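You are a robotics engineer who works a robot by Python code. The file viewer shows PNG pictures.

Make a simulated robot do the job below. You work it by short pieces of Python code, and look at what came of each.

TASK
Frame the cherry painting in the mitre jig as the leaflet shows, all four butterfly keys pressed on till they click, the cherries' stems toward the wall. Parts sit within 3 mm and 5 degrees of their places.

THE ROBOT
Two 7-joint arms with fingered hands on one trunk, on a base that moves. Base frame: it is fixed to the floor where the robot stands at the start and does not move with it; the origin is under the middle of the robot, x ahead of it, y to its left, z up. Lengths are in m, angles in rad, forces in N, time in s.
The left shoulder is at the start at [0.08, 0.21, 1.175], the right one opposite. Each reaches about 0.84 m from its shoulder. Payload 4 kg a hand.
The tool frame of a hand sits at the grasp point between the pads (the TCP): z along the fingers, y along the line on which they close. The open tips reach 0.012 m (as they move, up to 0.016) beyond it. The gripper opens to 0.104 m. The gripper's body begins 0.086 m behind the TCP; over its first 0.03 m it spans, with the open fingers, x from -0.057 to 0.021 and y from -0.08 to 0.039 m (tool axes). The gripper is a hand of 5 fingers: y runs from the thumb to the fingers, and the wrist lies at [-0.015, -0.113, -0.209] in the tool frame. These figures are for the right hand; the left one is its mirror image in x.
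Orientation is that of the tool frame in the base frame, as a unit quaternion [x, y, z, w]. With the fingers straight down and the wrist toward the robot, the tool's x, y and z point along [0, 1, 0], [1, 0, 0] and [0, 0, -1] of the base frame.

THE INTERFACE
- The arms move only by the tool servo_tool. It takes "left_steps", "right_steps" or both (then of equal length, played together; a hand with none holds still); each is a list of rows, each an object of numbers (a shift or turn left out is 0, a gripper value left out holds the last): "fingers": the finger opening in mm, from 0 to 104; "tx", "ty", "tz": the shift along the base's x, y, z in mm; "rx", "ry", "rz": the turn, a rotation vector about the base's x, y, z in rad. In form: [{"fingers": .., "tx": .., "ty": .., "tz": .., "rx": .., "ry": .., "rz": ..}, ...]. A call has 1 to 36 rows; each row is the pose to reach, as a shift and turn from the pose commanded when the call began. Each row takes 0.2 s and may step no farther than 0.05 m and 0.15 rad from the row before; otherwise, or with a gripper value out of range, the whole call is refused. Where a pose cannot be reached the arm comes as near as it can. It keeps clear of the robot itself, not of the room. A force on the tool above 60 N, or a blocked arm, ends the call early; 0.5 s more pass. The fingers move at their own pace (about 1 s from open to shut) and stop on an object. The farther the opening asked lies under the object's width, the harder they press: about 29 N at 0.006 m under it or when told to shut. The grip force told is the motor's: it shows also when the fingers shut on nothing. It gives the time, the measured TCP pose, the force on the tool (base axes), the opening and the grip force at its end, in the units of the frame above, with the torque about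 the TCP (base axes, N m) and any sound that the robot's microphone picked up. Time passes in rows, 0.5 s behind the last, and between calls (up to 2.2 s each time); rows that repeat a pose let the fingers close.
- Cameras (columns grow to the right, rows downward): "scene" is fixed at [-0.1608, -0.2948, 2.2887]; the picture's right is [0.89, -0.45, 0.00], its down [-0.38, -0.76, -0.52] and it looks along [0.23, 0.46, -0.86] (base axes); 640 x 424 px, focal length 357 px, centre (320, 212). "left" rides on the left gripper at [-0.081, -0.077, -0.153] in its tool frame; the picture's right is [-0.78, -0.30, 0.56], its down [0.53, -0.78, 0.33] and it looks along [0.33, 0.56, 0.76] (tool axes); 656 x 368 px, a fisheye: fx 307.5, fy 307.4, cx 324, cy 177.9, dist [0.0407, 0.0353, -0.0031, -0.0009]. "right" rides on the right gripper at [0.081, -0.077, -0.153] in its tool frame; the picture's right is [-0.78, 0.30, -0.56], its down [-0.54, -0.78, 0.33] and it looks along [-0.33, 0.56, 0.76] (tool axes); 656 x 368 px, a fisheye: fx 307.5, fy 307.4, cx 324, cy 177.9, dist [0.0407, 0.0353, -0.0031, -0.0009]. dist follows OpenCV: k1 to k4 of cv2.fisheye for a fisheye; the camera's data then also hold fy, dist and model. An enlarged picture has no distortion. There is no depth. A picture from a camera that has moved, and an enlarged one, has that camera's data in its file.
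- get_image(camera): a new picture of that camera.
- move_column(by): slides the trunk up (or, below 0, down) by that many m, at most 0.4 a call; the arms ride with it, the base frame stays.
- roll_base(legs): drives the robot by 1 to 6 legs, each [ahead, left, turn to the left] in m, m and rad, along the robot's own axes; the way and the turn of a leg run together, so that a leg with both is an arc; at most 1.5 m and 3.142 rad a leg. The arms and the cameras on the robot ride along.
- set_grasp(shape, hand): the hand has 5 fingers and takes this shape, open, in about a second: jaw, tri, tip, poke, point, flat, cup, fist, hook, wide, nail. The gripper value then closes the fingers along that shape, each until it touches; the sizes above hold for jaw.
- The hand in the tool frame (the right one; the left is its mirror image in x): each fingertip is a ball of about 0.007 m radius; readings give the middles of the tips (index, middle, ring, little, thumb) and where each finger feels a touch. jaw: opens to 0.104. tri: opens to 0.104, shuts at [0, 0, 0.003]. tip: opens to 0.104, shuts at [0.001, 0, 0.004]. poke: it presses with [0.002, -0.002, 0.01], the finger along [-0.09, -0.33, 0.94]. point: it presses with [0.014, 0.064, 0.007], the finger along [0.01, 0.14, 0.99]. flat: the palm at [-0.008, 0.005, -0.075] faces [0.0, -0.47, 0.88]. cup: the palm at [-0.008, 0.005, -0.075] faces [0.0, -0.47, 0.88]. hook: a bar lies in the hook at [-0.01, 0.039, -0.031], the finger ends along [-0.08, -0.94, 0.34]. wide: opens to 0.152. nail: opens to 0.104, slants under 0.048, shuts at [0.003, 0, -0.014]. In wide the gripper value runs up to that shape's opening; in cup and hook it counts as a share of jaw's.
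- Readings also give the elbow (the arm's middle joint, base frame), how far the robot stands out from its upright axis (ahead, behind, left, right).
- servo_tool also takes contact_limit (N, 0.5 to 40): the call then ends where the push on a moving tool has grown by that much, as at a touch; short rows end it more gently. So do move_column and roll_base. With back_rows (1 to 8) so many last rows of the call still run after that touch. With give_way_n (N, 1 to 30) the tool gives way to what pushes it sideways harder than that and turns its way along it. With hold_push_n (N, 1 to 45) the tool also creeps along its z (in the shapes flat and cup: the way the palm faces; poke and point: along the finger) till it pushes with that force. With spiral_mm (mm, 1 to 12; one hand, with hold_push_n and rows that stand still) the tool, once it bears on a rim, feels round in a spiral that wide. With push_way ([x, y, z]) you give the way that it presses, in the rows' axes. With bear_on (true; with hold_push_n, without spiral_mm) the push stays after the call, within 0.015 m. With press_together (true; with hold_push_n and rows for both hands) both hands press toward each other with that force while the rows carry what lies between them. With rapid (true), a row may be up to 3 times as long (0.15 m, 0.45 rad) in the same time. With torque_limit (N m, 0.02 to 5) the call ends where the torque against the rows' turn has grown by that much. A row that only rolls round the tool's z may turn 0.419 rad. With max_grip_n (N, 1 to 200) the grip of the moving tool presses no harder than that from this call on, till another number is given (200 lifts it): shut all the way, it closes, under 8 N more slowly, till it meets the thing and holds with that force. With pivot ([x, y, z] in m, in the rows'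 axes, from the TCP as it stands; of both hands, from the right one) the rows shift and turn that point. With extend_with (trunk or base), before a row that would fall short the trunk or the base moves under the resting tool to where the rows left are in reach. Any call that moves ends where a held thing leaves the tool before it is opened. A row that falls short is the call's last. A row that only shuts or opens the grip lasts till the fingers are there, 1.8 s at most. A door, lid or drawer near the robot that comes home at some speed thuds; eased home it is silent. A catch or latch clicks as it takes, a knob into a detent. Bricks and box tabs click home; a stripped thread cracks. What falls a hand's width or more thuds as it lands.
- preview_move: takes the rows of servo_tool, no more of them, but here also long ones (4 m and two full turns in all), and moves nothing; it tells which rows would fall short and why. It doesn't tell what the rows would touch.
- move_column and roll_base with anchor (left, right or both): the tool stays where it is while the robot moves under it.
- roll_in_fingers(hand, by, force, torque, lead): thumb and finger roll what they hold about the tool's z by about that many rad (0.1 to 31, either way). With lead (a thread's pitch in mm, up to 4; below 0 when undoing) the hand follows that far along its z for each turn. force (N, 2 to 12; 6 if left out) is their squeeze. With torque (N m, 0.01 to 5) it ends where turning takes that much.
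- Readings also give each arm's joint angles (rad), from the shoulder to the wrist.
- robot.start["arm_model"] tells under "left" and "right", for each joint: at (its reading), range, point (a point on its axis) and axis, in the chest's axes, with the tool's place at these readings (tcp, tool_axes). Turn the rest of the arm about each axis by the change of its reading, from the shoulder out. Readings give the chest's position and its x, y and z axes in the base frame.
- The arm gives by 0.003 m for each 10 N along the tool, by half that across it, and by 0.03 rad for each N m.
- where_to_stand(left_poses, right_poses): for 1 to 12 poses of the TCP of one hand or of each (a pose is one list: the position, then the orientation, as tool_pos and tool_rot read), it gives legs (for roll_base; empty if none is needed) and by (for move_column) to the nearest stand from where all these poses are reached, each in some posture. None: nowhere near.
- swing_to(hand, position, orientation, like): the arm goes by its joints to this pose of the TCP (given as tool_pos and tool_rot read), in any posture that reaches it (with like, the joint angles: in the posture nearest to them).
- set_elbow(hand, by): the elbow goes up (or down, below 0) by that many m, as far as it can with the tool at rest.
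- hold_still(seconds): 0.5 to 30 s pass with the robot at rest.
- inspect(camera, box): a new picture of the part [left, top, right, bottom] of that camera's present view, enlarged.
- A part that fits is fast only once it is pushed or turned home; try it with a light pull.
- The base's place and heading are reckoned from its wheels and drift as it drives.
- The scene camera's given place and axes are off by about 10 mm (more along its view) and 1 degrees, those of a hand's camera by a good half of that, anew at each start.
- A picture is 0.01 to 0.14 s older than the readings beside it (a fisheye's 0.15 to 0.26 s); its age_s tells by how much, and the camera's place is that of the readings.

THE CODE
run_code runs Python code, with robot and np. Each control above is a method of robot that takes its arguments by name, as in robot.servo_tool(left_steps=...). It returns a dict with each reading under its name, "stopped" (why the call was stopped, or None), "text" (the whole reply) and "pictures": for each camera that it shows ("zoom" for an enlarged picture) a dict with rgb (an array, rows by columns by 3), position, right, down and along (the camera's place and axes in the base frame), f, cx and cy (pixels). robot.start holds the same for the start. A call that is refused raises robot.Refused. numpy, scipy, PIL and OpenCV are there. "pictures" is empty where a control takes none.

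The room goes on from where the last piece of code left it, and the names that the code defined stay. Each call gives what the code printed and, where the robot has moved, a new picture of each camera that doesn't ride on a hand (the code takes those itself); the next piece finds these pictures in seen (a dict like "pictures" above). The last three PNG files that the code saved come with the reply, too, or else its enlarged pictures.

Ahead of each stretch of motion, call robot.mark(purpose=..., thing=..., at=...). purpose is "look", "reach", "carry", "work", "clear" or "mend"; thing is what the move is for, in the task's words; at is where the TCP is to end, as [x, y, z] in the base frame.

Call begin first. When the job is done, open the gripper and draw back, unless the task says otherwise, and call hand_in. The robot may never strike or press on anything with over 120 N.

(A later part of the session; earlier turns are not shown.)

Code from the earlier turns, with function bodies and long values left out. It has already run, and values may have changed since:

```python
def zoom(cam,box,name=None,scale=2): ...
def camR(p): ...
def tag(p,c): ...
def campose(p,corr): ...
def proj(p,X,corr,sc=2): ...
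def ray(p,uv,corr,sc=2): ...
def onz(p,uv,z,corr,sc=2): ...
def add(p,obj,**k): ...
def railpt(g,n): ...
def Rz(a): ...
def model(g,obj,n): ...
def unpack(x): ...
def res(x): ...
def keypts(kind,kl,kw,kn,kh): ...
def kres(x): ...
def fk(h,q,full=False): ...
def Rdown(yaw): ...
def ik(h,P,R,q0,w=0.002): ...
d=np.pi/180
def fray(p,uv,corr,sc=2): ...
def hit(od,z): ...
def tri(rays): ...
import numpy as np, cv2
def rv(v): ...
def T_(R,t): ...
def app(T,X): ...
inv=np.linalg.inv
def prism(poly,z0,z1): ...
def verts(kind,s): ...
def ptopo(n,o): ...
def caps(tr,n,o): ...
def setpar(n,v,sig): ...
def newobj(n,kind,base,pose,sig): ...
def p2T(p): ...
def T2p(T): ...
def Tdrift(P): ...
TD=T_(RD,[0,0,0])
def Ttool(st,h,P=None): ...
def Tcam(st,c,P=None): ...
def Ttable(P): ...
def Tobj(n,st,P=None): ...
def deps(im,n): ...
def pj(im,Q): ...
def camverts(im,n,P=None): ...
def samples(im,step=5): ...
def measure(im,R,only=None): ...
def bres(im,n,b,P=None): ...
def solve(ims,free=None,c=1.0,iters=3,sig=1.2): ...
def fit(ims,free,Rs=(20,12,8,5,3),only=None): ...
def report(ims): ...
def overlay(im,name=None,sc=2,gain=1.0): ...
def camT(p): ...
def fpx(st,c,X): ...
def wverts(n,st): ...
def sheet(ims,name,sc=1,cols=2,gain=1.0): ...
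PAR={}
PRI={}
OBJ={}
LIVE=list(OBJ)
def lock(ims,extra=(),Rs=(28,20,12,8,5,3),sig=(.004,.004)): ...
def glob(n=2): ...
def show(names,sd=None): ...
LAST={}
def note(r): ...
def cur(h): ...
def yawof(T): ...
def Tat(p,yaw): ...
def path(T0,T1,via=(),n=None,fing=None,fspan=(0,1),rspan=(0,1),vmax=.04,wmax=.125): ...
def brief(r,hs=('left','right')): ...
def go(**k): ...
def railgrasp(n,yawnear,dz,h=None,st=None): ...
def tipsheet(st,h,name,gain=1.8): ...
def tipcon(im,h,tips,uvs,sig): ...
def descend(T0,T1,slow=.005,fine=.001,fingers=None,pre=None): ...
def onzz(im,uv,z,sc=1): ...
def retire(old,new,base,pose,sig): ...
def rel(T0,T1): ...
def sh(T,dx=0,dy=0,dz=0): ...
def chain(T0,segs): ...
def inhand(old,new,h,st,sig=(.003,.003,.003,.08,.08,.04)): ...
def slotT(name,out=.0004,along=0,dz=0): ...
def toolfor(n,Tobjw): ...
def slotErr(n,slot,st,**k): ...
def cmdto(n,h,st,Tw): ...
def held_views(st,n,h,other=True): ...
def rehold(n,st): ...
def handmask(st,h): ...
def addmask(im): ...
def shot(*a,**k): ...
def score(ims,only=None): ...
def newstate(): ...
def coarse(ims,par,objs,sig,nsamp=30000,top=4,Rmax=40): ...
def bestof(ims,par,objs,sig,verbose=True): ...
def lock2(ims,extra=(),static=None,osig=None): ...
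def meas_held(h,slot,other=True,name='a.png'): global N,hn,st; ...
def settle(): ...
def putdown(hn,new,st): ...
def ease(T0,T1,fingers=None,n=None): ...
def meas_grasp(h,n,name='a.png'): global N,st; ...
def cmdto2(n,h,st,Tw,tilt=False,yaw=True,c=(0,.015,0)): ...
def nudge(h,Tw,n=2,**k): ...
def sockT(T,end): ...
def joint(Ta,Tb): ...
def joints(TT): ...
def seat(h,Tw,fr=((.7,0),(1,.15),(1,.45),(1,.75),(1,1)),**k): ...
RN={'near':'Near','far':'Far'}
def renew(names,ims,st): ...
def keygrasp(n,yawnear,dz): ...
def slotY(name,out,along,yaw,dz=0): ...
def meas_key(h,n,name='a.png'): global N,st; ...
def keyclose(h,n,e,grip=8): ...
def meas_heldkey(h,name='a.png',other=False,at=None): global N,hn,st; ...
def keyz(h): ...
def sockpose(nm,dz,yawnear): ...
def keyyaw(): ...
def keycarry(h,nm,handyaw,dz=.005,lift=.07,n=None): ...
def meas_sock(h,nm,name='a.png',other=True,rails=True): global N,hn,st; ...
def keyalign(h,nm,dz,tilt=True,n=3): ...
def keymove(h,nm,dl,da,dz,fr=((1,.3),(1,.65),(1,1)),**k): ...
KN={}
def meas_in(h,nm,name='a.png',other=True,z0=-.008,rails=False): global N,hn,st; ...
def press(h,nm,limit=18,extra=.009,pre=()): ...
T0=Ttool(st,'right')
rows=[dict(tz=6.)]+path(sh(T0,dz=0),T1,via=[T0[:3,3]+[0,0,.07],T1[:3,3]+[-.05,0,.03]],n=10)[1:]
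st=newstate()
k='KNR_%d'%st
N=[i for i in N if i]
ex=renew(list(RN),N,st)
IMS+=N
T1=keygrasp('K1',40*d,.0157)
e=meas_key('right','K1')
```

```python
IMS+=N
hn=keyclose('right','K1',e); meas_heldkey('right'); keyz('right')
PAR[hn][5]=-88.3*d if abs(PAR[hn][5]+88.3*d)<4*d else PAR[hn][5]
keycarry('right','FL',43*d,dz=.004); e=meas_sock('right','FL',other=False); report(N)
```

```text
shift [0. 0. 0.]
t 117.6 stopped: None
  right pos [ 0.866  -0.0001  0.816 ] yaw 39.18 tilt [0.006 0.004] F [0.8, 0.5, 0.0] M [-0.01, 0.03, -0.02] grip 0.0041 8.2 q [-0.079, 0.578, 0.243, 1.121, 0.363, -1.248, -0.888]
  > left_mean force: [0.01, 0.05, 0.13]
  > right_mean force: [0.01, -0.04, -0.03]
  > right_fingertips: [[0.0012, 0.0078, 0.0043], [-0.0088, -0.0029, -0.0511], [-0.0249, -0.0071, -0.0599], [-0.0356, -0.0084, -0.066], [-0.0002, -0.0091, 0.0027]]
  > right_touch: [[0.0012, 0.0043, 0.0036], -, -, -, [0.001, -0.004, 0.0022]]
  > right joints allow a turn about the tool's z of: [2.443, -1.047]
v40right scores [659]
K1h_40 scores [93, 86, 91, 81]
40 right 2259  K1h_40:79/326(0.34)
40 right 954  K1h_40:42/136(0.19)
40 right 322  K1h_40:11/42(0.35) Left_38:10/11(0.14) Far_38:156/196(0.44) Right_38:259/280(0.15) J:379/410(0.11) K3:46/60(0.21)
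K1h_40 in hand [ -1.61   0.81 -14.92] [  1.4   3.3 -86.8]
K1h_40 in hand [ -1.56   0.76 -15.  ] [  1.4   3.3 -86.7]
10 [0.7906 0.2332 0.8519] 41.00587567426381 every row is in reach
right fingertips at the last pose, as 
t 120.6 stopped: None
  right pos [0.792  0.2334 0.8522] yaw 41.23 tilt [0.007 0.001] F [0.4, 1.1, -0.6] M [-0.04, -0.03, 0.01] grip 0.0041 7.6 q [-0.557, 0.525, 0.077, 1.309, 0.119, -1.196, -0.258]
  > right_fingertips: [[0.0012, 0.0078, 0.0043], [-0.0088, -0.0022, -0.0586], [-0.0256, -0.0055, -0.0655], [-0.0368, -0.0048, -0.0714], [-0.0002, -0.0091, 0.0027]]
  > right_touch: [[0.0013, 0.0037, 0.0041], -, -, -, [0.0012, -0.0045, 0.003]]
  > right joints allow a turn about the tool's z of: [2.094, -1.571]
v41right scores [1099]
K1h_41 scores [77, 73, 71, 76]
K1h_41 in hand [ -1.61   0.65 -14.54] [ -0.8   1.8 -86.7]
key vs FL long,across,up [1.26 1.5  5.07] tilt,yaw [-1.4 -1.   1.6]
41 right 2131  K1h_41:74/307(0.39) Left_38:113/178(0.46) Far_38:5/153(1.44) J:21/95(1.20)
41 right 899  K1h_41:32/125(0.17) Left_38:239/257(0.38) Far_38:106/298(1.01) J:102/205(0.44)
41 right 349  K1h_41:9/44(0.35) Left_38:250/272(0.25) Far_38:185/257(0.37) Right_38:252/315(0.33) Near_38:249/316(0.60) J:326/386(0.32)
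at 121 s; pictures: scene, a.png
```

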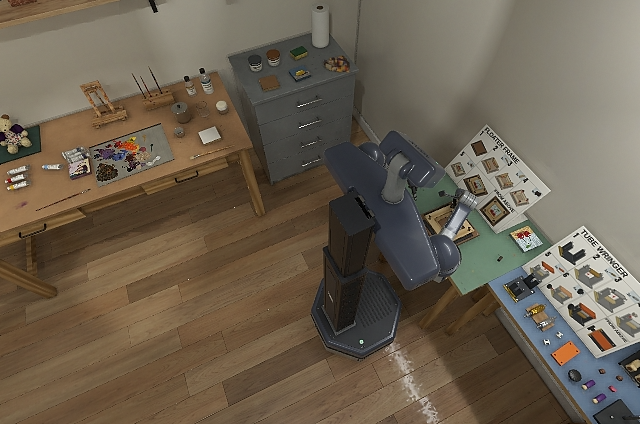

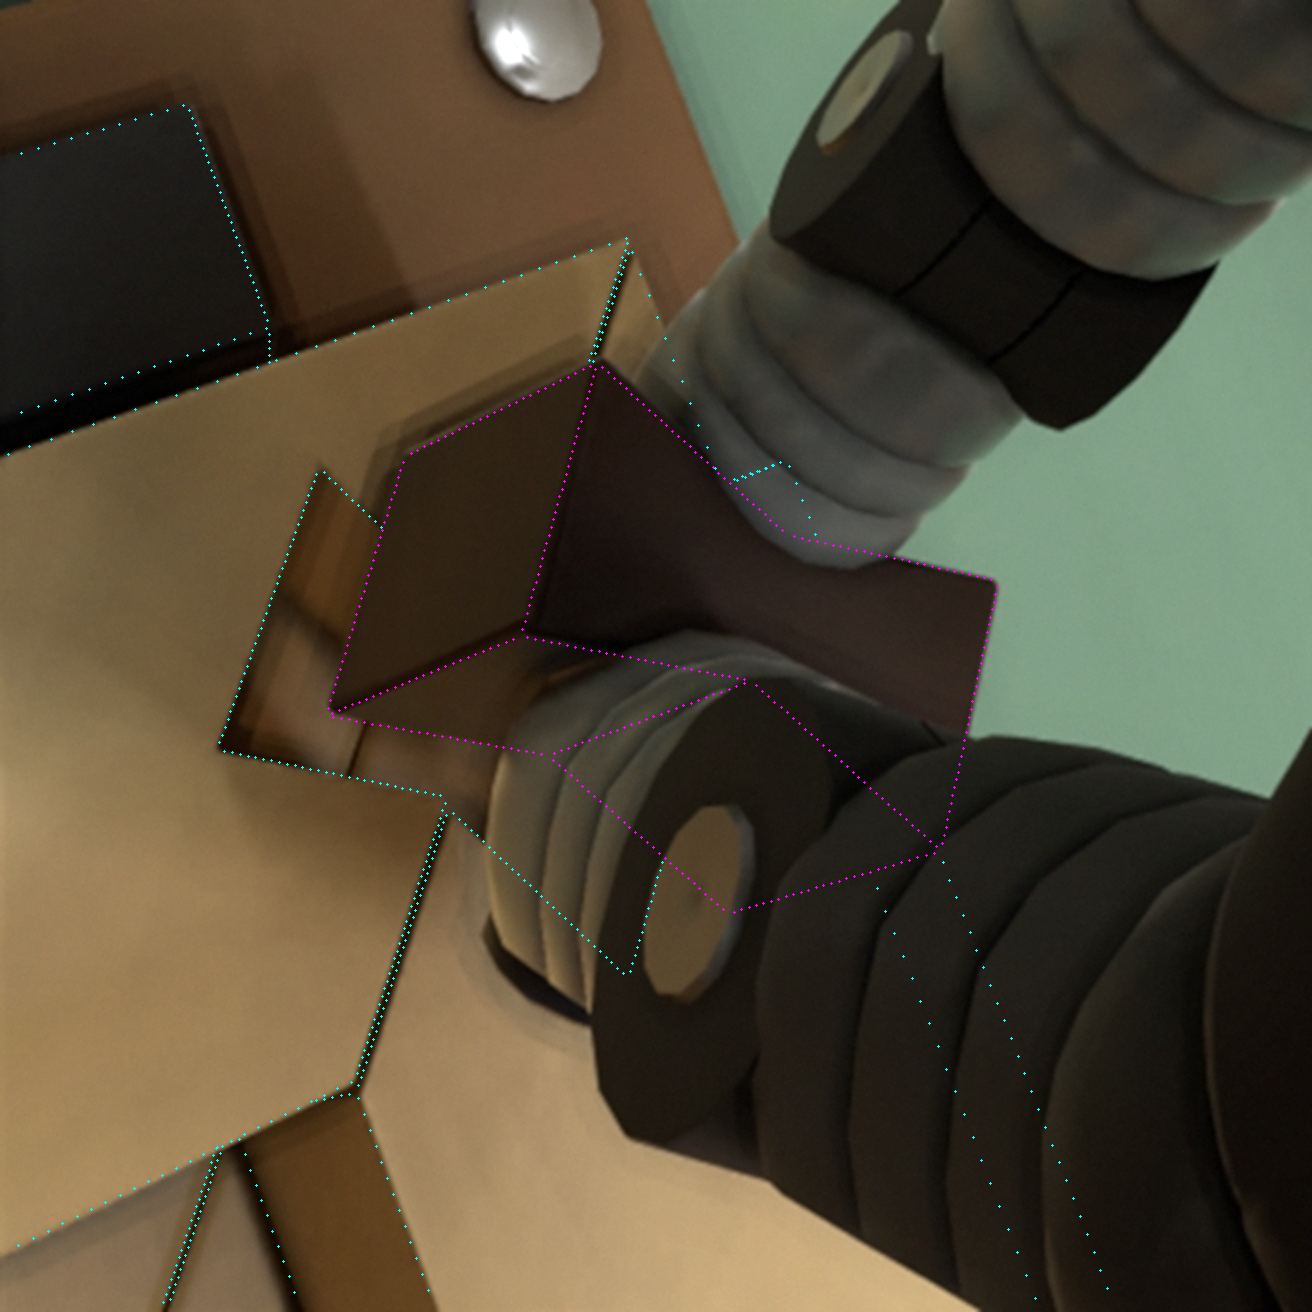

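```python
ZH=-.0150
def meas_sock(h,nm,name='a.png',other=True,rails=(),new=True):
    global st,hn,N
    if new:
        st=newstate(); o='left' if h=='right' else 'right'
    k=hn.split('_')[0]+'_%d_%d'%(st,len(OBJ)); p=PAR[hn].copy()
    cam=(inv(Ttool(st,h)@TD)@Tcam(st,h))[:3,3]; ry=p[:3]-cam; p[:3]+=ry*(ZH-p[2])/ry[2]
    retire(hn,k,h,p,(.001,.001,.0003 if other else .00004,.08,.08,.08)); hn=k
    if new:
        N=[shot(st,h,hn,minw=90),shot(st,h,hn,minw=200),shot(st,h,'J')]
        if other: N+=[shot(st,o,hn,minw=60),shot(st,o,'J')]
        N=[i for i in N if i]
    for im in N: im['objs']=list(LIVE); im['B']={}
    lock2(N,[hn],osig=[.0007,.0007,.0003]+[.03]*3)
    if rails:
        ex=renew(rails,N,st); lock(N,ex+[hn],Rs=(5,3,2.5,2),sig=(.002,.004)); joints({s_:Tobj(n,st) for s_,n in RN.items()})
    p=PAR[hn]; print(hn,'in hand',(p[:3]*1000).round(2),(p[3:]/d).round(1),'tool',Ttool(st,h)[:3,3])
    e=T2p(inv(sockpose(nm,0,keyyaw()))@Tobj(hn,st)); print('key vs',nm,'long,across,up',(e[:3]*1000).round(2),'tilt,yaw',(e[3:]/d).round(1))
    sheet([N[0]]+N[3:4],name,sc=2 if len(N)<4 else 1,cols=2 if len(N)>3 else 1,gain=1.6); return e
e=meas_sock('right','FL',other=False,rails=['far','left'],new=False,name='b.png')
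def keyalign(h,nm,dz,tilt=False,n=3,gain=.75):
    T0,T1=cmdto2(hn,h,st,sockpose(nm,dz,keyyaw()),tilt=tilt,c=(0,0,0))
    dp=sockpose(nm,0,0)[:3,3]-Tobj(hn,st)[:3,3]; T1[:2,3]-=dp[:2]*(1-gain)
    r=go(**{h+'_steps':path(T0,T1,n=n,rspan=(0,.7))}); settle()
keyalign('right','FL',.001); e=meas_sock('right','FL',other=False,rails=['far','left'])
```

```text
v41right scores [1099]
K1h_41_62 scores [64, 71, 69, 62]
NR shear -0.09 gap 0.31; FR shear 0.68 gap 0.43; FL shear -0.37 gap 0.45; NL shear 0.35 gap 0.51; 
K1h_41_62 in hand [ -1.52   0.37 -15.  ] [ -0.9   3.7 -88.5] tool [0.7924 0.2336 0.8522]
key vs FL long,across,up [1.56 1.69 4.33] tilt,yaw [-3.4 -1.1 -0.1]
t 122.0 stopped: None
  right pos [0.7901 0.2347 0.8487] yaw 41.23 tilt [0.011 0.004] F [0.3, 0.4, -0.9] M [-0.03, -0.04, -0.02] grip 0.0041 7.7 q [-0.56, 0.515, 0.075, 1.311, 0.117, -1.187, -0.255]
  > right_fingertips: [[0.0012, 0.0078, 0.0043], [-0.0088, -0.0022, -0.0586], [-0.0256, -0.0055, -0.0655], [-0.0368, -0.0048, -0.0714], [-0.0002, -0.0091, 0.0027]]
  > right_touch: [[0.0013, 0.0039, 0.0041], -, -, -, [0.0011, -0.0042, 0.0036]]
  > right joints allow a turn about the tool's z of: [2.094, -1.571]
v42right scores [1154]
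K1h_42_65 scores [68, 67, 63, 62]
NR shear -0.09 gap 0.31; FR shear 0.73 gap 0.38; FL shear -0.46 gap 0.36; NL shear 0.28 gap 0.61; 
K1h_42_65 in hand [ -1.28   0.34 -15.  ] [ -1.1   1.3 -86.7] tool [0.7892 0.2344 0.8488]
key vs FL long,across,up [-1.17  0.08  0.95] tilt,yaw [-1.1 -1.4  1.7]
at 123 s; pictures: scene, b.png, a.png
```

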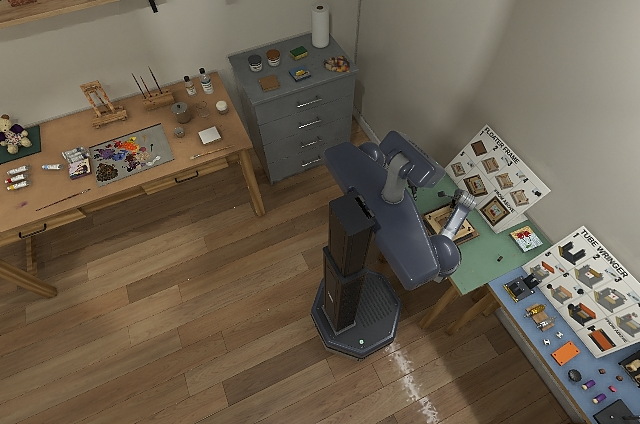

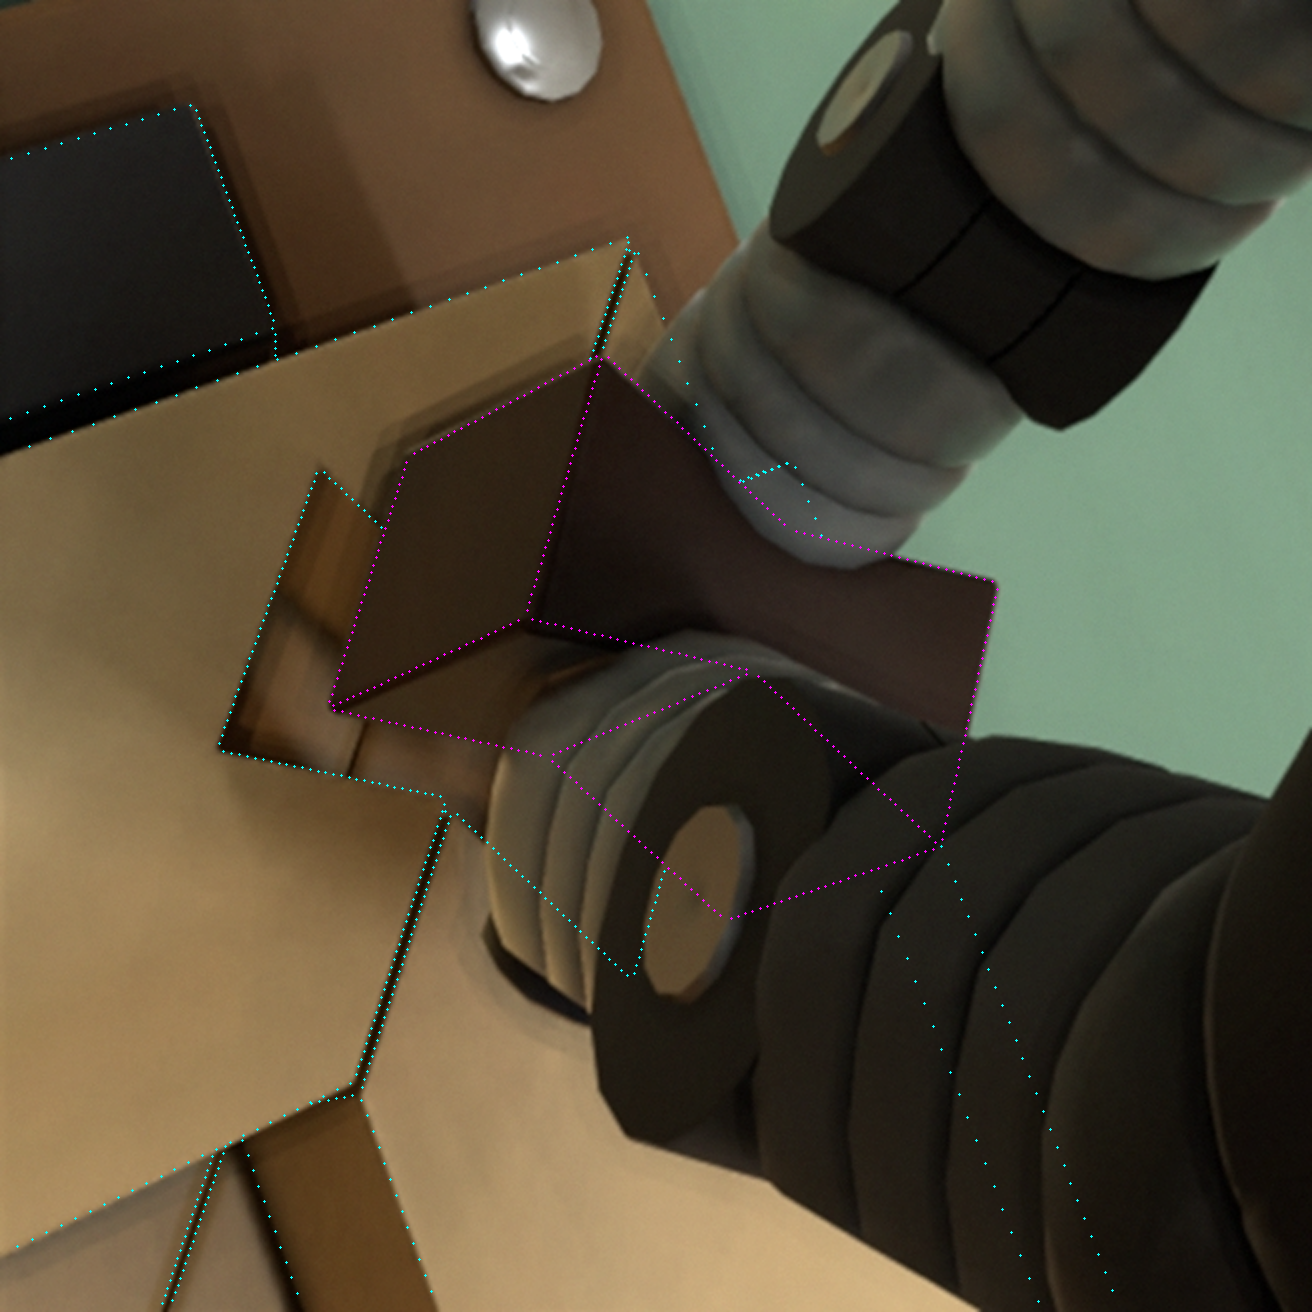

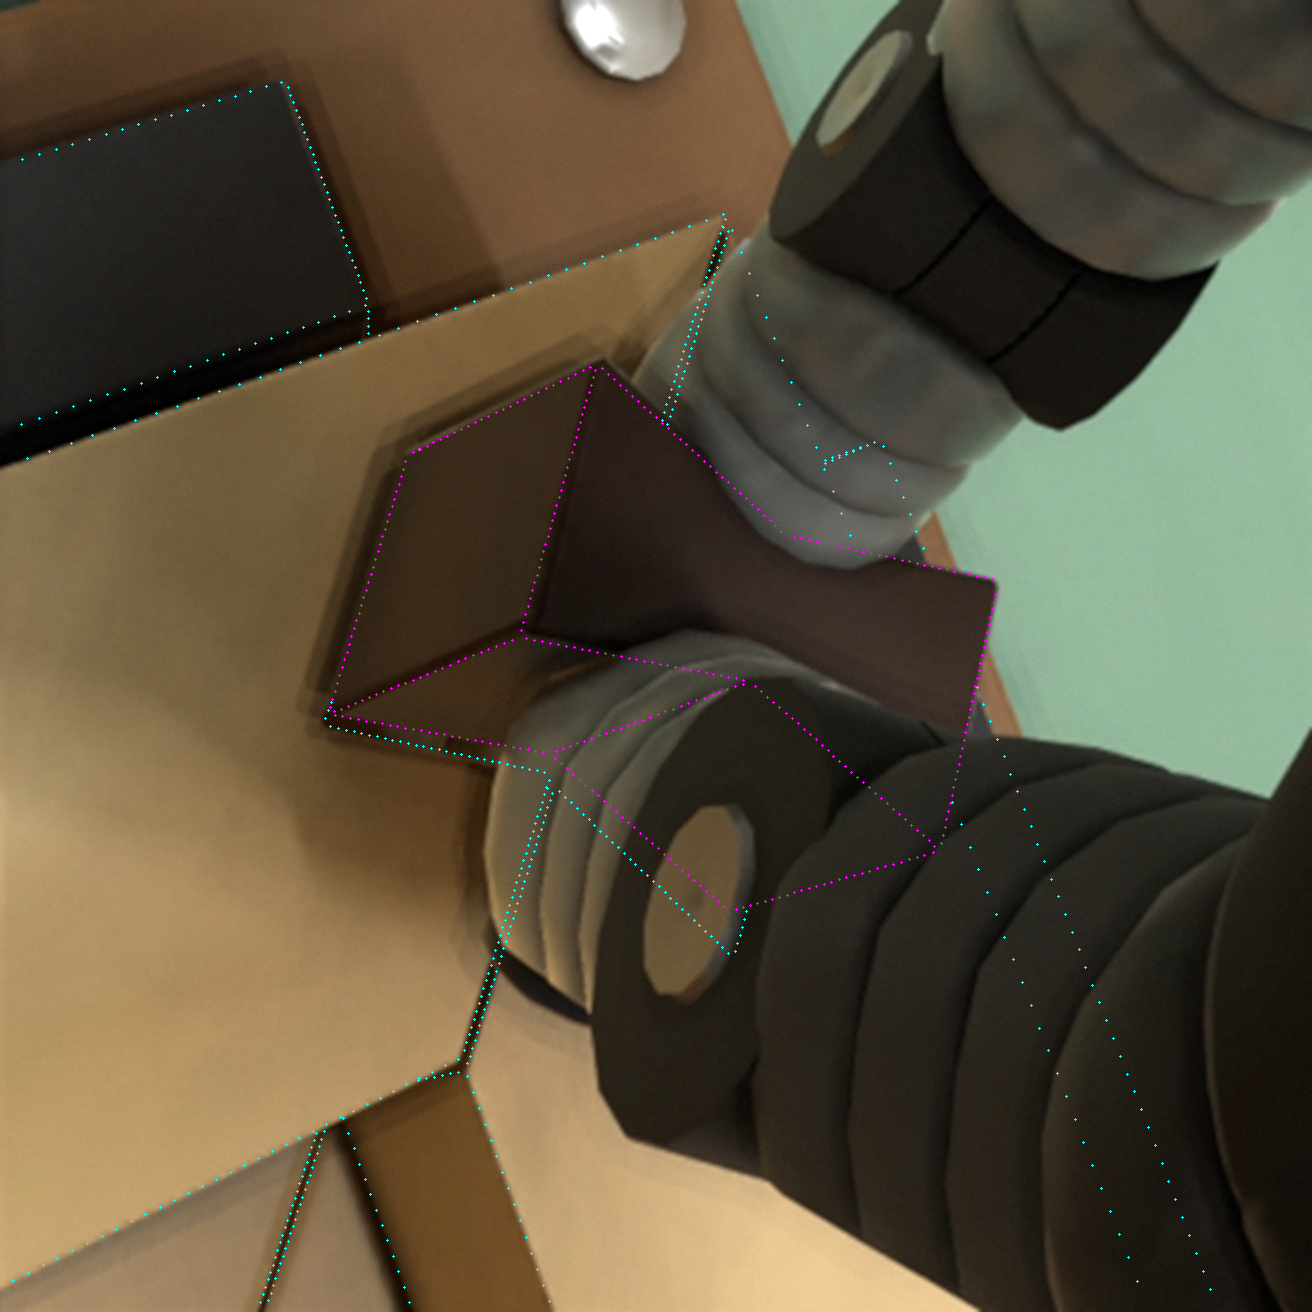

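```python
keymove('right','FL',.9,-.05,-2.0,fr=((1,.1),(1,.55),(1,1))); e=meas_sock('right','FL',other=False,rails=['far','left'])
```

```text
t 123.3 stopped: None
  right pos [0.7902 0.2333 0.847 ] yaw 41.23 tilt [0.009 0.   ] F [0.3, 0.2, 0.7] M [-0.04, 0.01, -0.02] grip 0.0041 8.1 q [-0.557, 0.513, 0.077, 1.306, 0.12, -1.18, -0.26]
  > right_fingertips: [[0.0012, 0.0078, 0.0043], [-0.0088, -0.0022, -0.0586], [-0.0256, -0.0055, -0.0655], [-0.0368, -0.0048, -0.0714], [-0.0002, -0.0091, 0.0027]]
  > right_touch: [[0.0007, 0.0043, 0.0037], -, -, -, [0.0011, -0.0041, 0.0027]]
  > right joints allow a turn about the tool's z of: [2.094, -1.571]
mean F [-0.01, -0.29, -0.11]
v43right scores [1144]
K1h_43_68 scores [53, 51, 51, 51]
NR shear -0.09 gap 0.31; FR shear 0.70 gap 0.42; FL shear -0.53 gap 0.31; NL shear 0.22 gap 0.67; 
K1h_43_68 in hand [ -1.38   0.62 -15.  ] [  0.1   1.7 -86.7] tool [0.79   0.2331 0.8467]
key vs FL long,across,up [ 0.02 -0.28 -1.24] tilt,yaw [-1.4 -0.2  1.7]
at 124 s; pictures: scene, a.png
```

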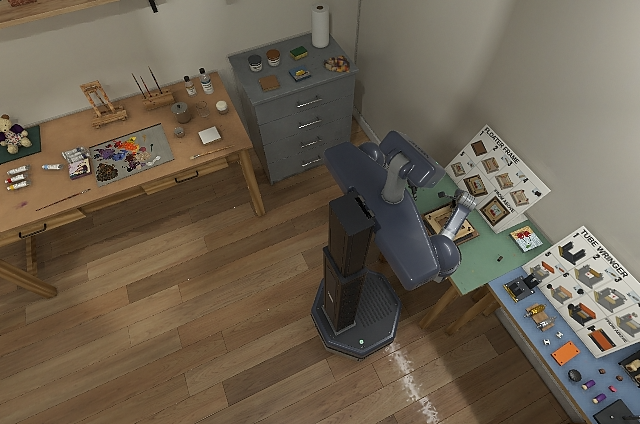

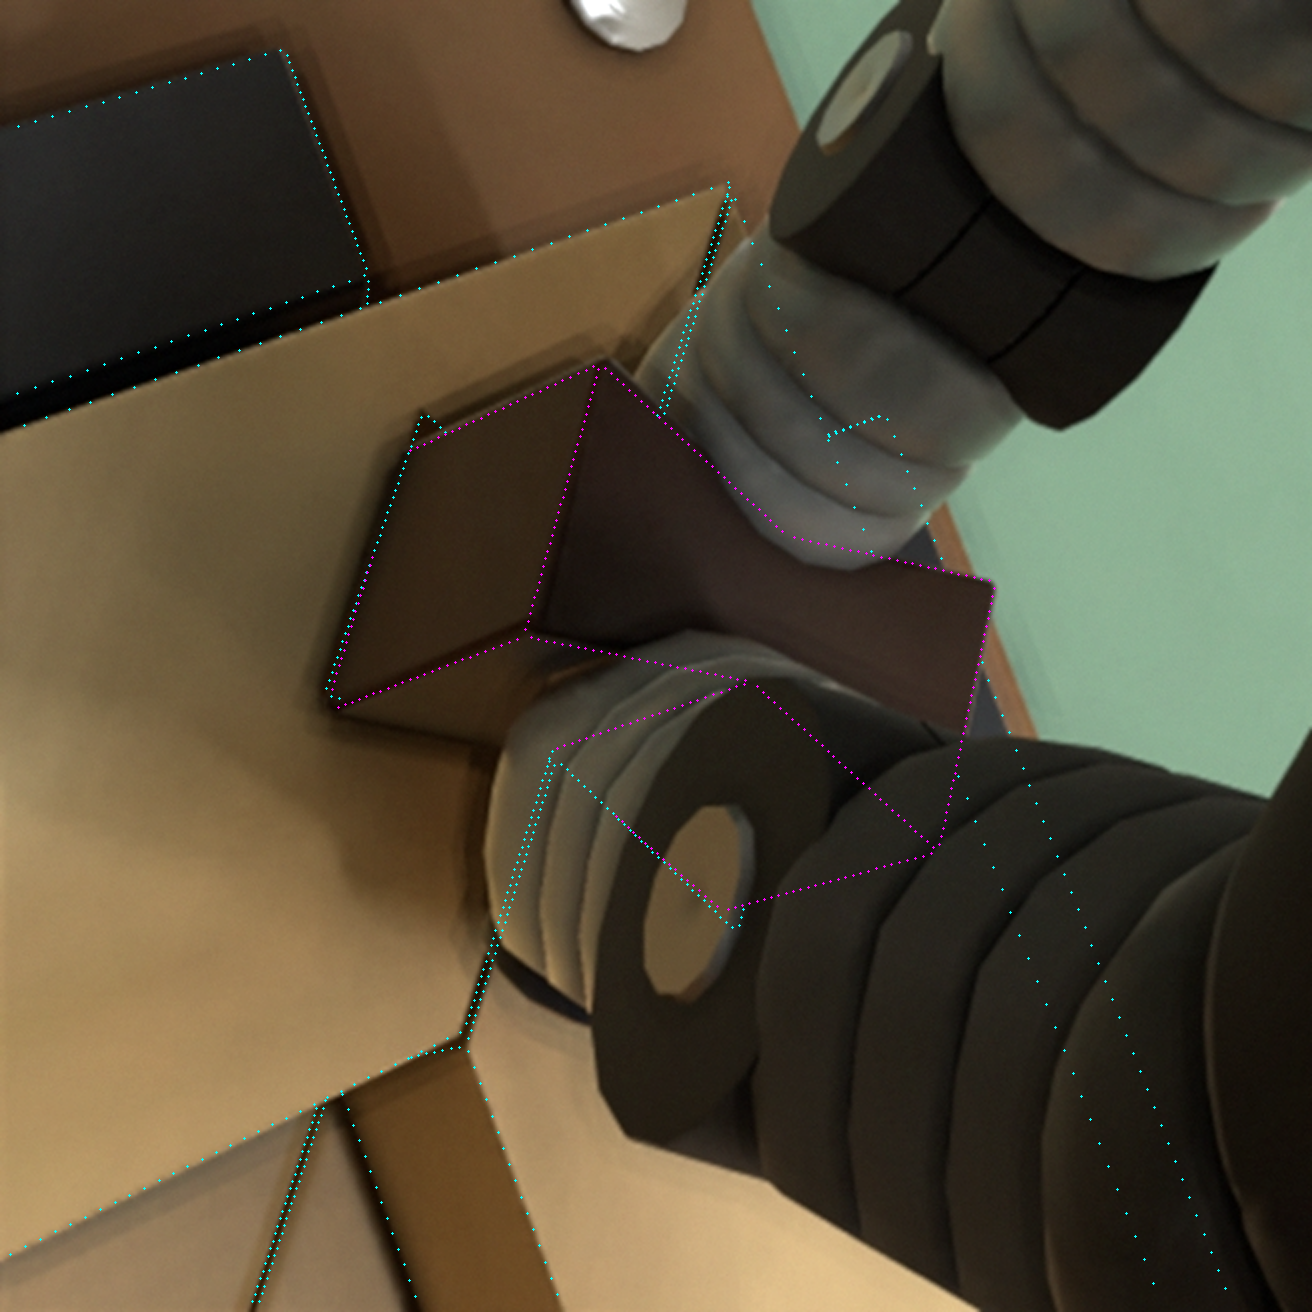

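```python
r=keymove('right','FL',0,.2,-2.3,contact_limit=4)
if r['stopped'] is None and LAST['right_mean force'][2]<2.5:
    robot.mark(purpose='work',thing='butterfly key: press till it clicks',at=list(map(float,cur('right')[:3,3]+[.005,.005,.003])))
    r=go(right_steps=[dict(fingers=15.)]); r=go(right_steps=[dict(tz=5.),dict(tz=10.),dict(tz=12.)]); settle()
    e=meas_in('right','FL',other=False,z0=-.0094)
```

```text
t 124.9 stopped: None
  right pos [0.7888 0.2321 0.8441] yaw 41.23 tilt [0.008 0.003] F [1.2, 0.5, 0.8] M [0.04, -0.02, -0.05] grip 0.0041 8.0 q [-0.557, 0.506, 0.077, 1.306, 0.122, -1.173, -0.262]
  > right_fingertips: [[0.0012, 0.0078, 0.0043], [-0.0088, -0.0022, -0.0586], [-0.0256, -0.0055, -0.0655], [-0.0368, -0.0048, -0.0714], [-0.0002, -0.0091, 0.0027]]
  > right_touch: [[0.0013, 0.0042, 0.0031], -, -, -, [0.0015, -0.0039, 0.0031]]
  > right joints allow a turn about the tool's z of: [2.094, -1.571]
mean F [0.71, 0.7, -0.15]
t 126.9 stopped: None
  right pos [0.789  0.2317 0.8441] yaw 41.23 tilt [0.006 0.004] F [-0.3, -0.1, 0.4] M [0.03, 0.01, 0.02] grip 0.0143 0.0 q [-0.555, 0.508, 0.077, 1.304, 0.122, -1.175, -0.262]
  > left_mean force: [-0.07, 0.16, 0.02]
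  > right_mean force: [0.3, 0.34, 0.16]
  > right_fingertips: [[0.0009, 0.0143, 0.0045], [-0.009, -0.0041, -0.0519], [-0.0258, -0.0061, -0.0571], [-0.0368, -0.0062, -0.0644], [-0.0002, -0.0153, 0.0034]]
  > right joints allow a turn about the tool's z of: [2.094, -1.571]
t 128.0 stopped: None
  right pos [0.7888 0.2315 0.8556] yaw 41.23 tilt [0.008 0.003] F [-1.0, -0.8, -0.7] M [0.01, 0.0, -0.03] grip 0.0143 0.0 q [-0.555, 0.52, 0.075, 1.328, 0.119, -1.21, -0.257]
  > right_fingertips: [[0.0009, 0.0143, 0.0045], [-0.0079, -0.003, -0.0462], [-0.0251, -0.0067, -0.0549], [-0.0371, -0.0085, -0.062], [-0.0002, -0.0153, 0.0034]]
  > right joints allow a turn about the tool's z of: [2.094, -1.571]
v44right scores [959, 848, 929]
KFL_44 scores [87, 89, 83]
key vs FL long,across,up [ 0.13 -0.27 -9.83] tilt,yaw [1.2 0.7 0.3] stands proud 5.82
at 128 s; pictures: scene, a.png
```

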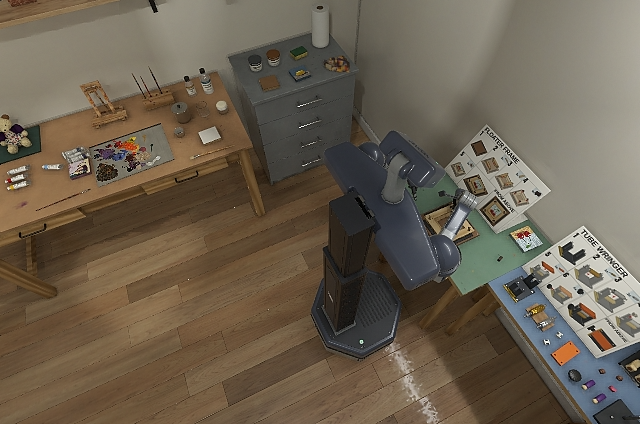

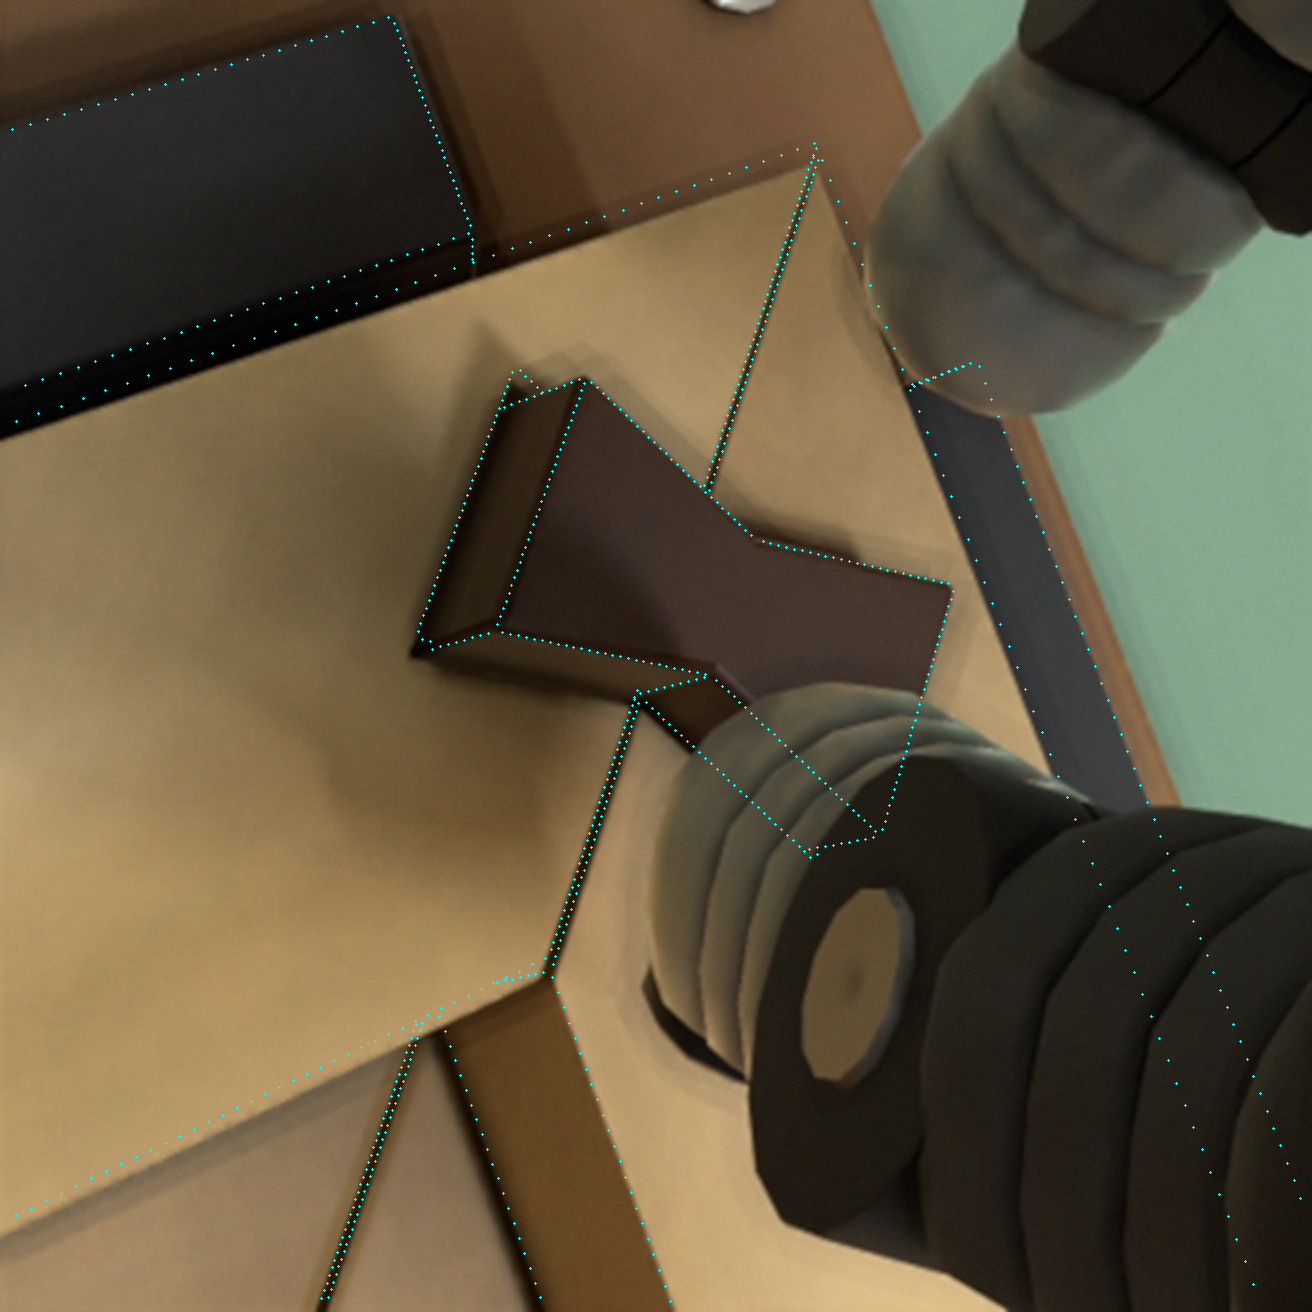

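```python
def press(h,nm,limit=14,extra=.007):
    T0=Ttool(st,h); top=app(Tobj(KN[nm],st),np.array([0,0,PAR['sh_key'][3]])); ty=LAST[h+'_fingertips'][4][1]
    tip=app(T0,np.array([0,ty-.0024,.0115])); dp=(top-tip)*1000; print('to contact',dp)
    rows=[dict(tx=float(dp[0]*.6),ty=float(dp[1]*.6)),dict(tx=float(dp[0]),ty=float(dp[1]),tz=float(min(0,dp[2]+3)))]
    z=dp[2]+1.2
    while z>dp[2]-extra*1000: rows.append(dict(tx=float(dp[0]),ty=float(dp[1]),tz=float(z))); z-=1.2
    return go(**{h+'_steps':rows},contact_limit=limit)
r=press('right','FL')
```

```text
to contact [11.5405 11.6255 -5.4521]
t 131.1 stopped: None
  right pos [0.8002 0.2444 0.8484] yaw 41.08 tilt [0.011 0.004] F [-0.9, -0.9, 5.6] M [-0.1, 0.12, 0.03] grip 0.0128 0.1 q [-0.562, 0.564, 0.068, 1.236, 0.113, -1.157, -0.248]
  > right_fingertips: [[0.0009, 0.0143, 0.0045], [-0.0079, -0.003, -0.0462], [-0.0251, -0.0067, -0.0549], [-0.0371, -0.0085, -0.062], [0.0003, -0.0144, 0.0036]]
  > right_touch: [-, -, -, -, [0.0027, -0.0171, 0.0117]]
  > right joints allow a turn about the tool's z of: [1.92, -1.396]
  > heard: snap
at 131 s; pictures: scene
```

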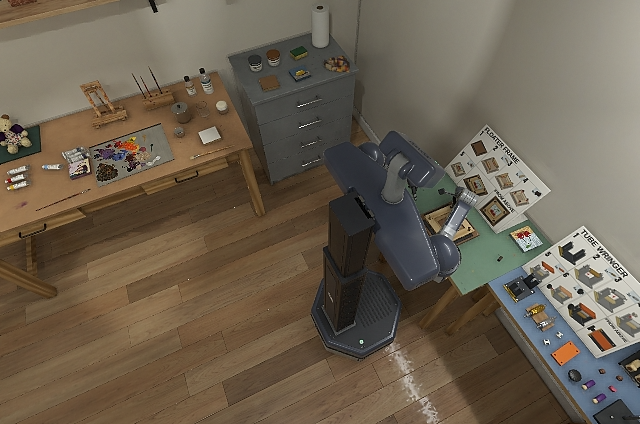

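```python
T0=cur('right'); T0[2,3]-=.004; T1=keygrasp('K3',-75*d,.055)
rows=[dict(tz=9.)]+path(T0,T1,via=[T0[:3,3]+[0,0,.085],T1[:3,3]+[-.02,.10,.04]],n=22,rspan=(.1,.97))[1:]; rows[2]['fingers']=22.
print([(round(q['ty']),round(q['tz'])) for q in rows[1:5]]); pv=robot.preview_move(right_steps=rows)['text']; print(pv[:400])
if pv.startswith('every'):
    robot.mark(purpose='reach',thing='butterfly key',at=list(map(float,keygrasp('K3',-75*d,.0155)[:3,3])))
    r=go(right_steps=rows); settle(); print(LAST['right_elbow'])
    st=newstate()
    N=[shot(st,'left','J'),shot(st,'left',RN['right']),shot(st,'right','K3',minw=90),shot(st,'right',box=[100,60,420,368]),shot(st,'right','K3',minw=200)]
    N=[i for i in N if i]; lock2(N,[],static=['J','K3','P']); report(N); sheet(N,'a.png',cols=3,gain=1.4)
```

```text
[(-5, 19), (-12, 29), (-24, 38), (-38, 44)]
every row is in reach
right fingertips at the last pose, as now bent (base frame): [[0.827, -0.088, 0.853], [0.814, -0.073, 0.904], [0.797, -0.074, 0.912], [0.785, -0.076, 0.919], [0.819, -0.06, 0.854]]
t 135.9 stopped: None
  right pos [ 0.825  -0.0739  0.8566] yaw -74.83 tilt [-0.001  0.01 ] F [0.5, 0.2, 0.3] M [0.0, -0.02, -0.01] grip 0.0208 0.1 q [-0.419, 0.628, 0.368, 1.211, -0.84, -1.632, 1.269]
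  > right_fingertips: [[-0.0005, 0.0178, 0.004], [-0.0079, -0.003, -0.0462], [-0.0251, -0.0067, -0.0549], [-0.0371, -0.0085, -0.062], [-0.0001, -0.0185, 0.0031]]
  > right joints allow a turn about the tool's z of: [1.396, -3.665]
[0.4905, 0.0194, 0.9783]
v45left scores [309, 292]
v45right scores [281]
45 left 961  J:209/541(0.58) P:57/87(0.27) K3:42/50(0.30) Left_43:73/217(0.56) Far_43:115/230(0.18) Right_38:241/276(0.31) Near_38:182/220(0.50) KNR_38:32/36(0.33)
45 left 1590  J:63/113(0.73) K3:62/83(0.28) Left_43:17/60(1.22) Far_43:134/161(0.52) Right_38:391/467(0.26) Near_38:293/344(0.46) KNR_38:47/60(0.39)
45 right 2062  K3:110/248(0.81)
45 right 492  P:153/155(0.12) K3:34/53(0.33)
45 right 874  K3:57/103(0.43)
at 136 s; pictures: scene, a.png
```

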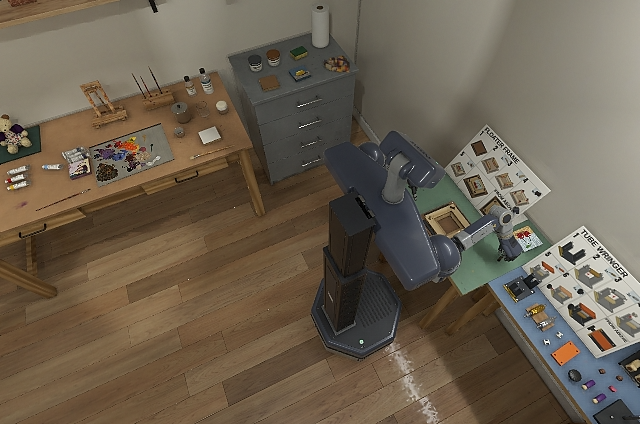

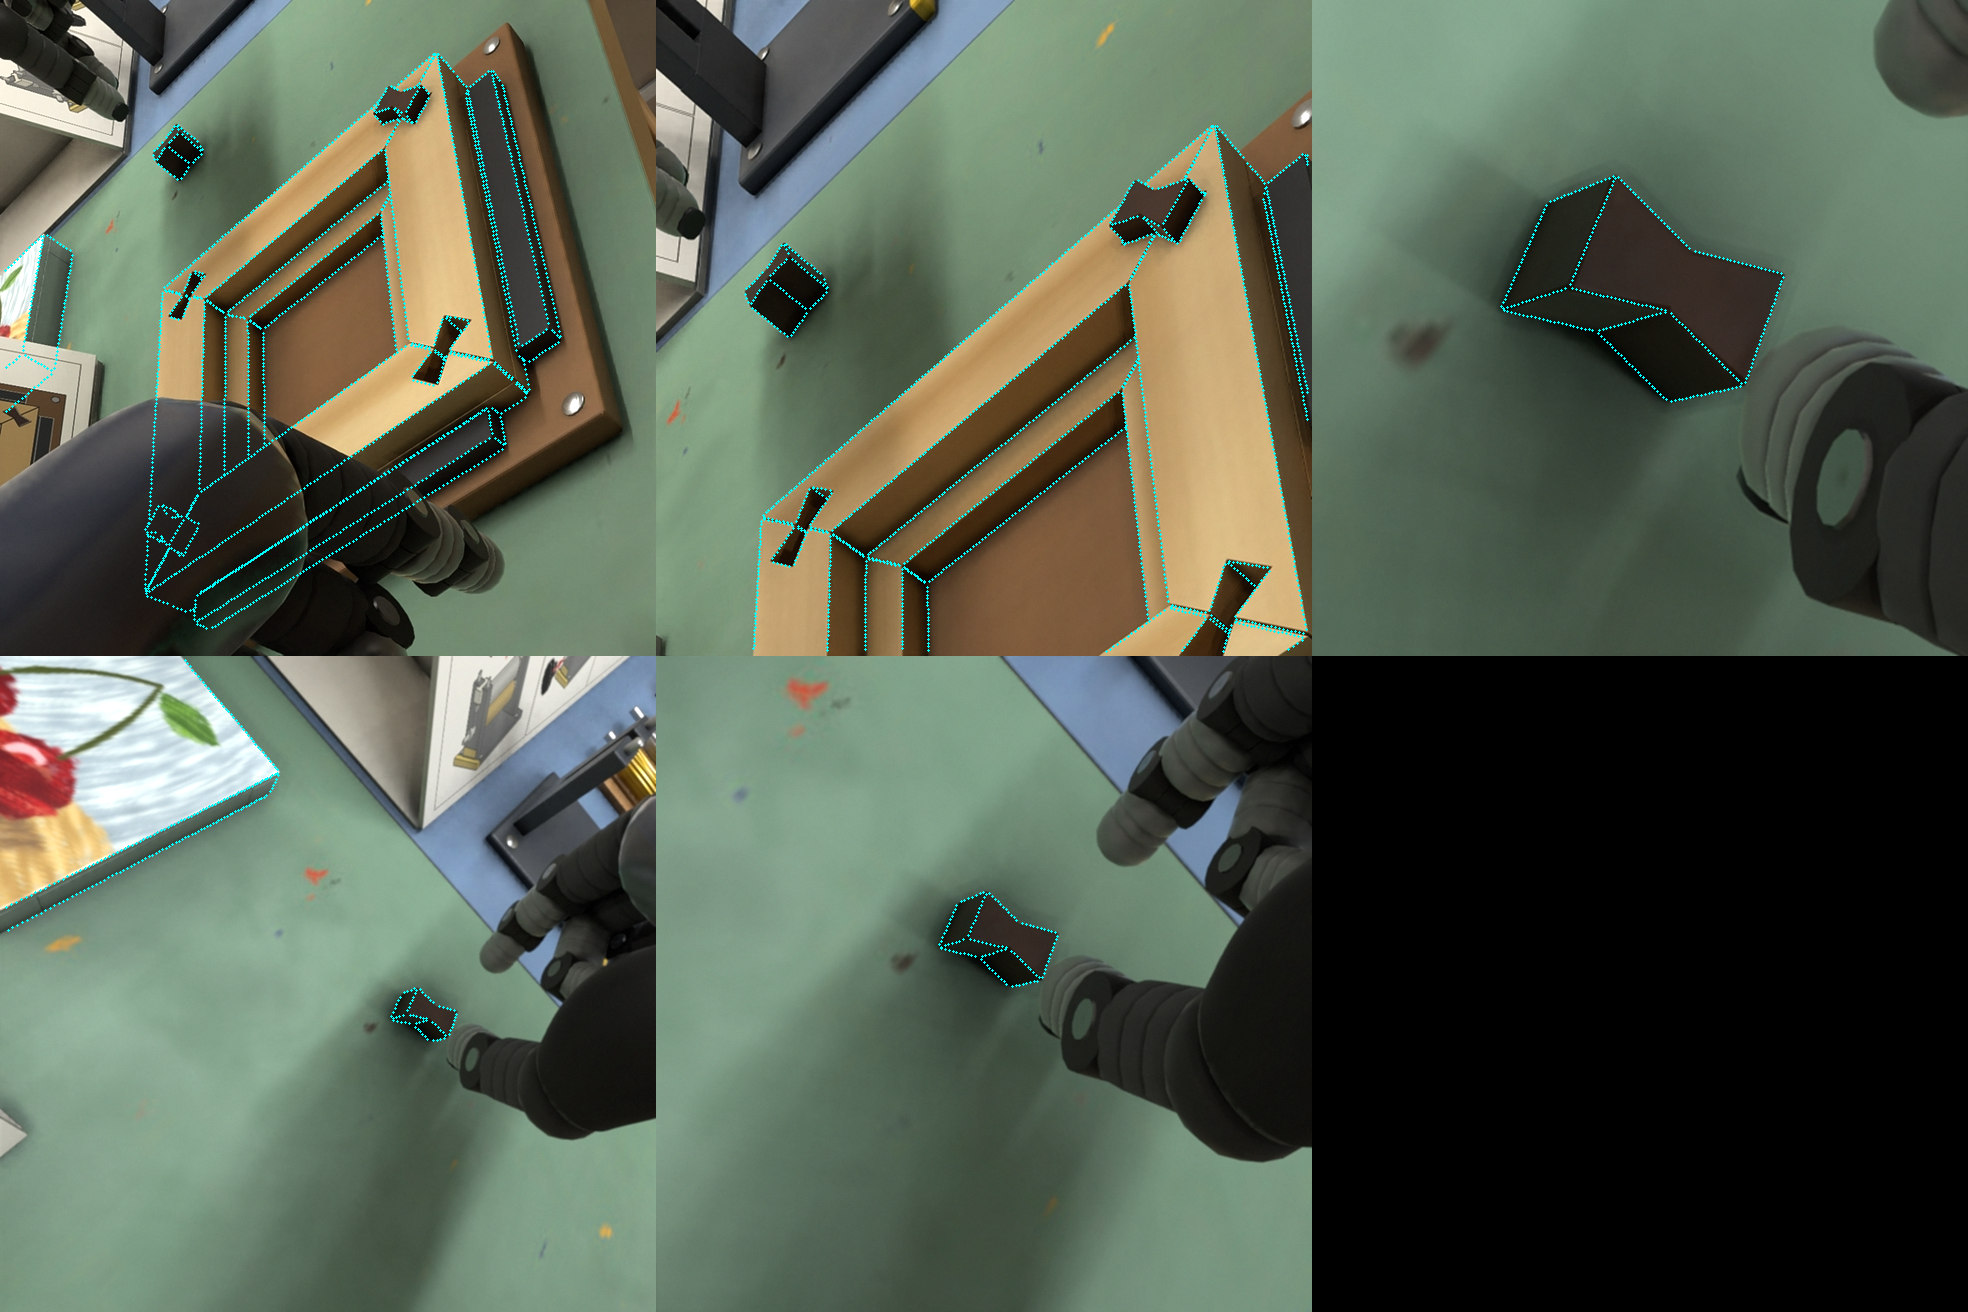

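```python
def refit_frame(N,st,keys=()):
    ex=renew(list(RN),N,st); ks=[]
    for nm in keys:
        o=KN[nm]; k='K'+nm+'_%d_%d'%(st,len(OBJ)); retire(o,k,'jig',PAR[o].copy(),(.001,.001,.001,.01,.01,.04)); KN[nm]=k; ks.append(k)
    for im in N: im['objs']=list(LIVE); im['B']={}
    for n_ in ex+ks:
        try: bestof(N,n_,[n_],np.minimum(PRI[n_][1],[.0006,.0006,.0007,.01,.01,.006]),verbose=False)
        except ValueError: pass
    lock(N,ex+ks,Rs=(3,2.5,2),sig=(.002,.004)); joints({s_:Tobj(n,st) for s_,n in RN.items()})
    for s_ in RN: slotErr(RN[s_],s_,st,out=0)
    for nm in keys:
        e=T2p(inv(sockpose(nm,0,0))@Tobj(KN[nm],st)); print('key',nm,(e[:3]*1000).round(2),(e[3:]/d).round(1),'proud %.2f'%((e[2]+PAR['sh_key'][3])*1000))
refit_frame(N[:2],st,['NR']); PAR[KN['FL']][2]-=.0008
T1=keygrasp('K3',-75*d,.0157)
r=go(right_steps=ease(Ttool(st,'right'),T1),contact_limit=4); settle(); e=meas_key('right','K3')
```

```text
NR shear -0.02 gap 0.17; FR shear 0.09 gap 0.33; FL shear -0.11 gap 0.44; NL shear 0.54 gap 0.55; 
Near_45 vs near along,inward,up mm [ 0.34  0.01 -0.01] tilt,yaw deg [0.  0.  0.3]
Far_45 vs far along,inward,up mm [-0.14 -0.27 -0.01] tilt,yaw deg [-0.   -0.    0.32]
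Left_45 vs left along,inward,up mm [ 0.27 -0.34 -0.  ] tilt,yaw deg [-0.    0.   -0.17]
Right_45 vs right along,inward,up mm [ 0.43 -0.46 -0.01] tilt,yaw deg [-0.    0.   -0.07]
key NR [ -0.69   0.36 -10.38] [-0.3 -0.1 -2.5] proud 5.27
t 138.5 stopped: None
  right pos [ 0.8231 -0.0719  0.8176] yaw -75.30 tilt [ 0.012 -0.   ] F [-0.6, 0.8, -0.1] M [0.01, -0.02, -0.01] grip 0.0208 0.1 q [-0.422, 0.586, 0.367, 1.131, -0.836, -1.545, 1.368]
  > right_fingertips: [[-0.0005, 0.0178, 0.004], [-0.0079, -0.003, -0.0462], [-0.0251, -0.0067, -0.0549], [-0.0371, -0.0085, -0.062], [-0.0001, -0.0185, 0.0031]]
  > right joints allow a turn about the tool's z of: [1.222, -3.491]
v46right scores [404]
46 right 2131  K3:134/301(0.79)
46 right 322  P:274/337(0.18) K3:28/42(0.31)
46 right 897  K3:75/122(0.41)
tool in K3 [ 0.7  0.2 16.4] [-0.1  0.6 89.8]
at 139 s; pictures: scene, a.png
```

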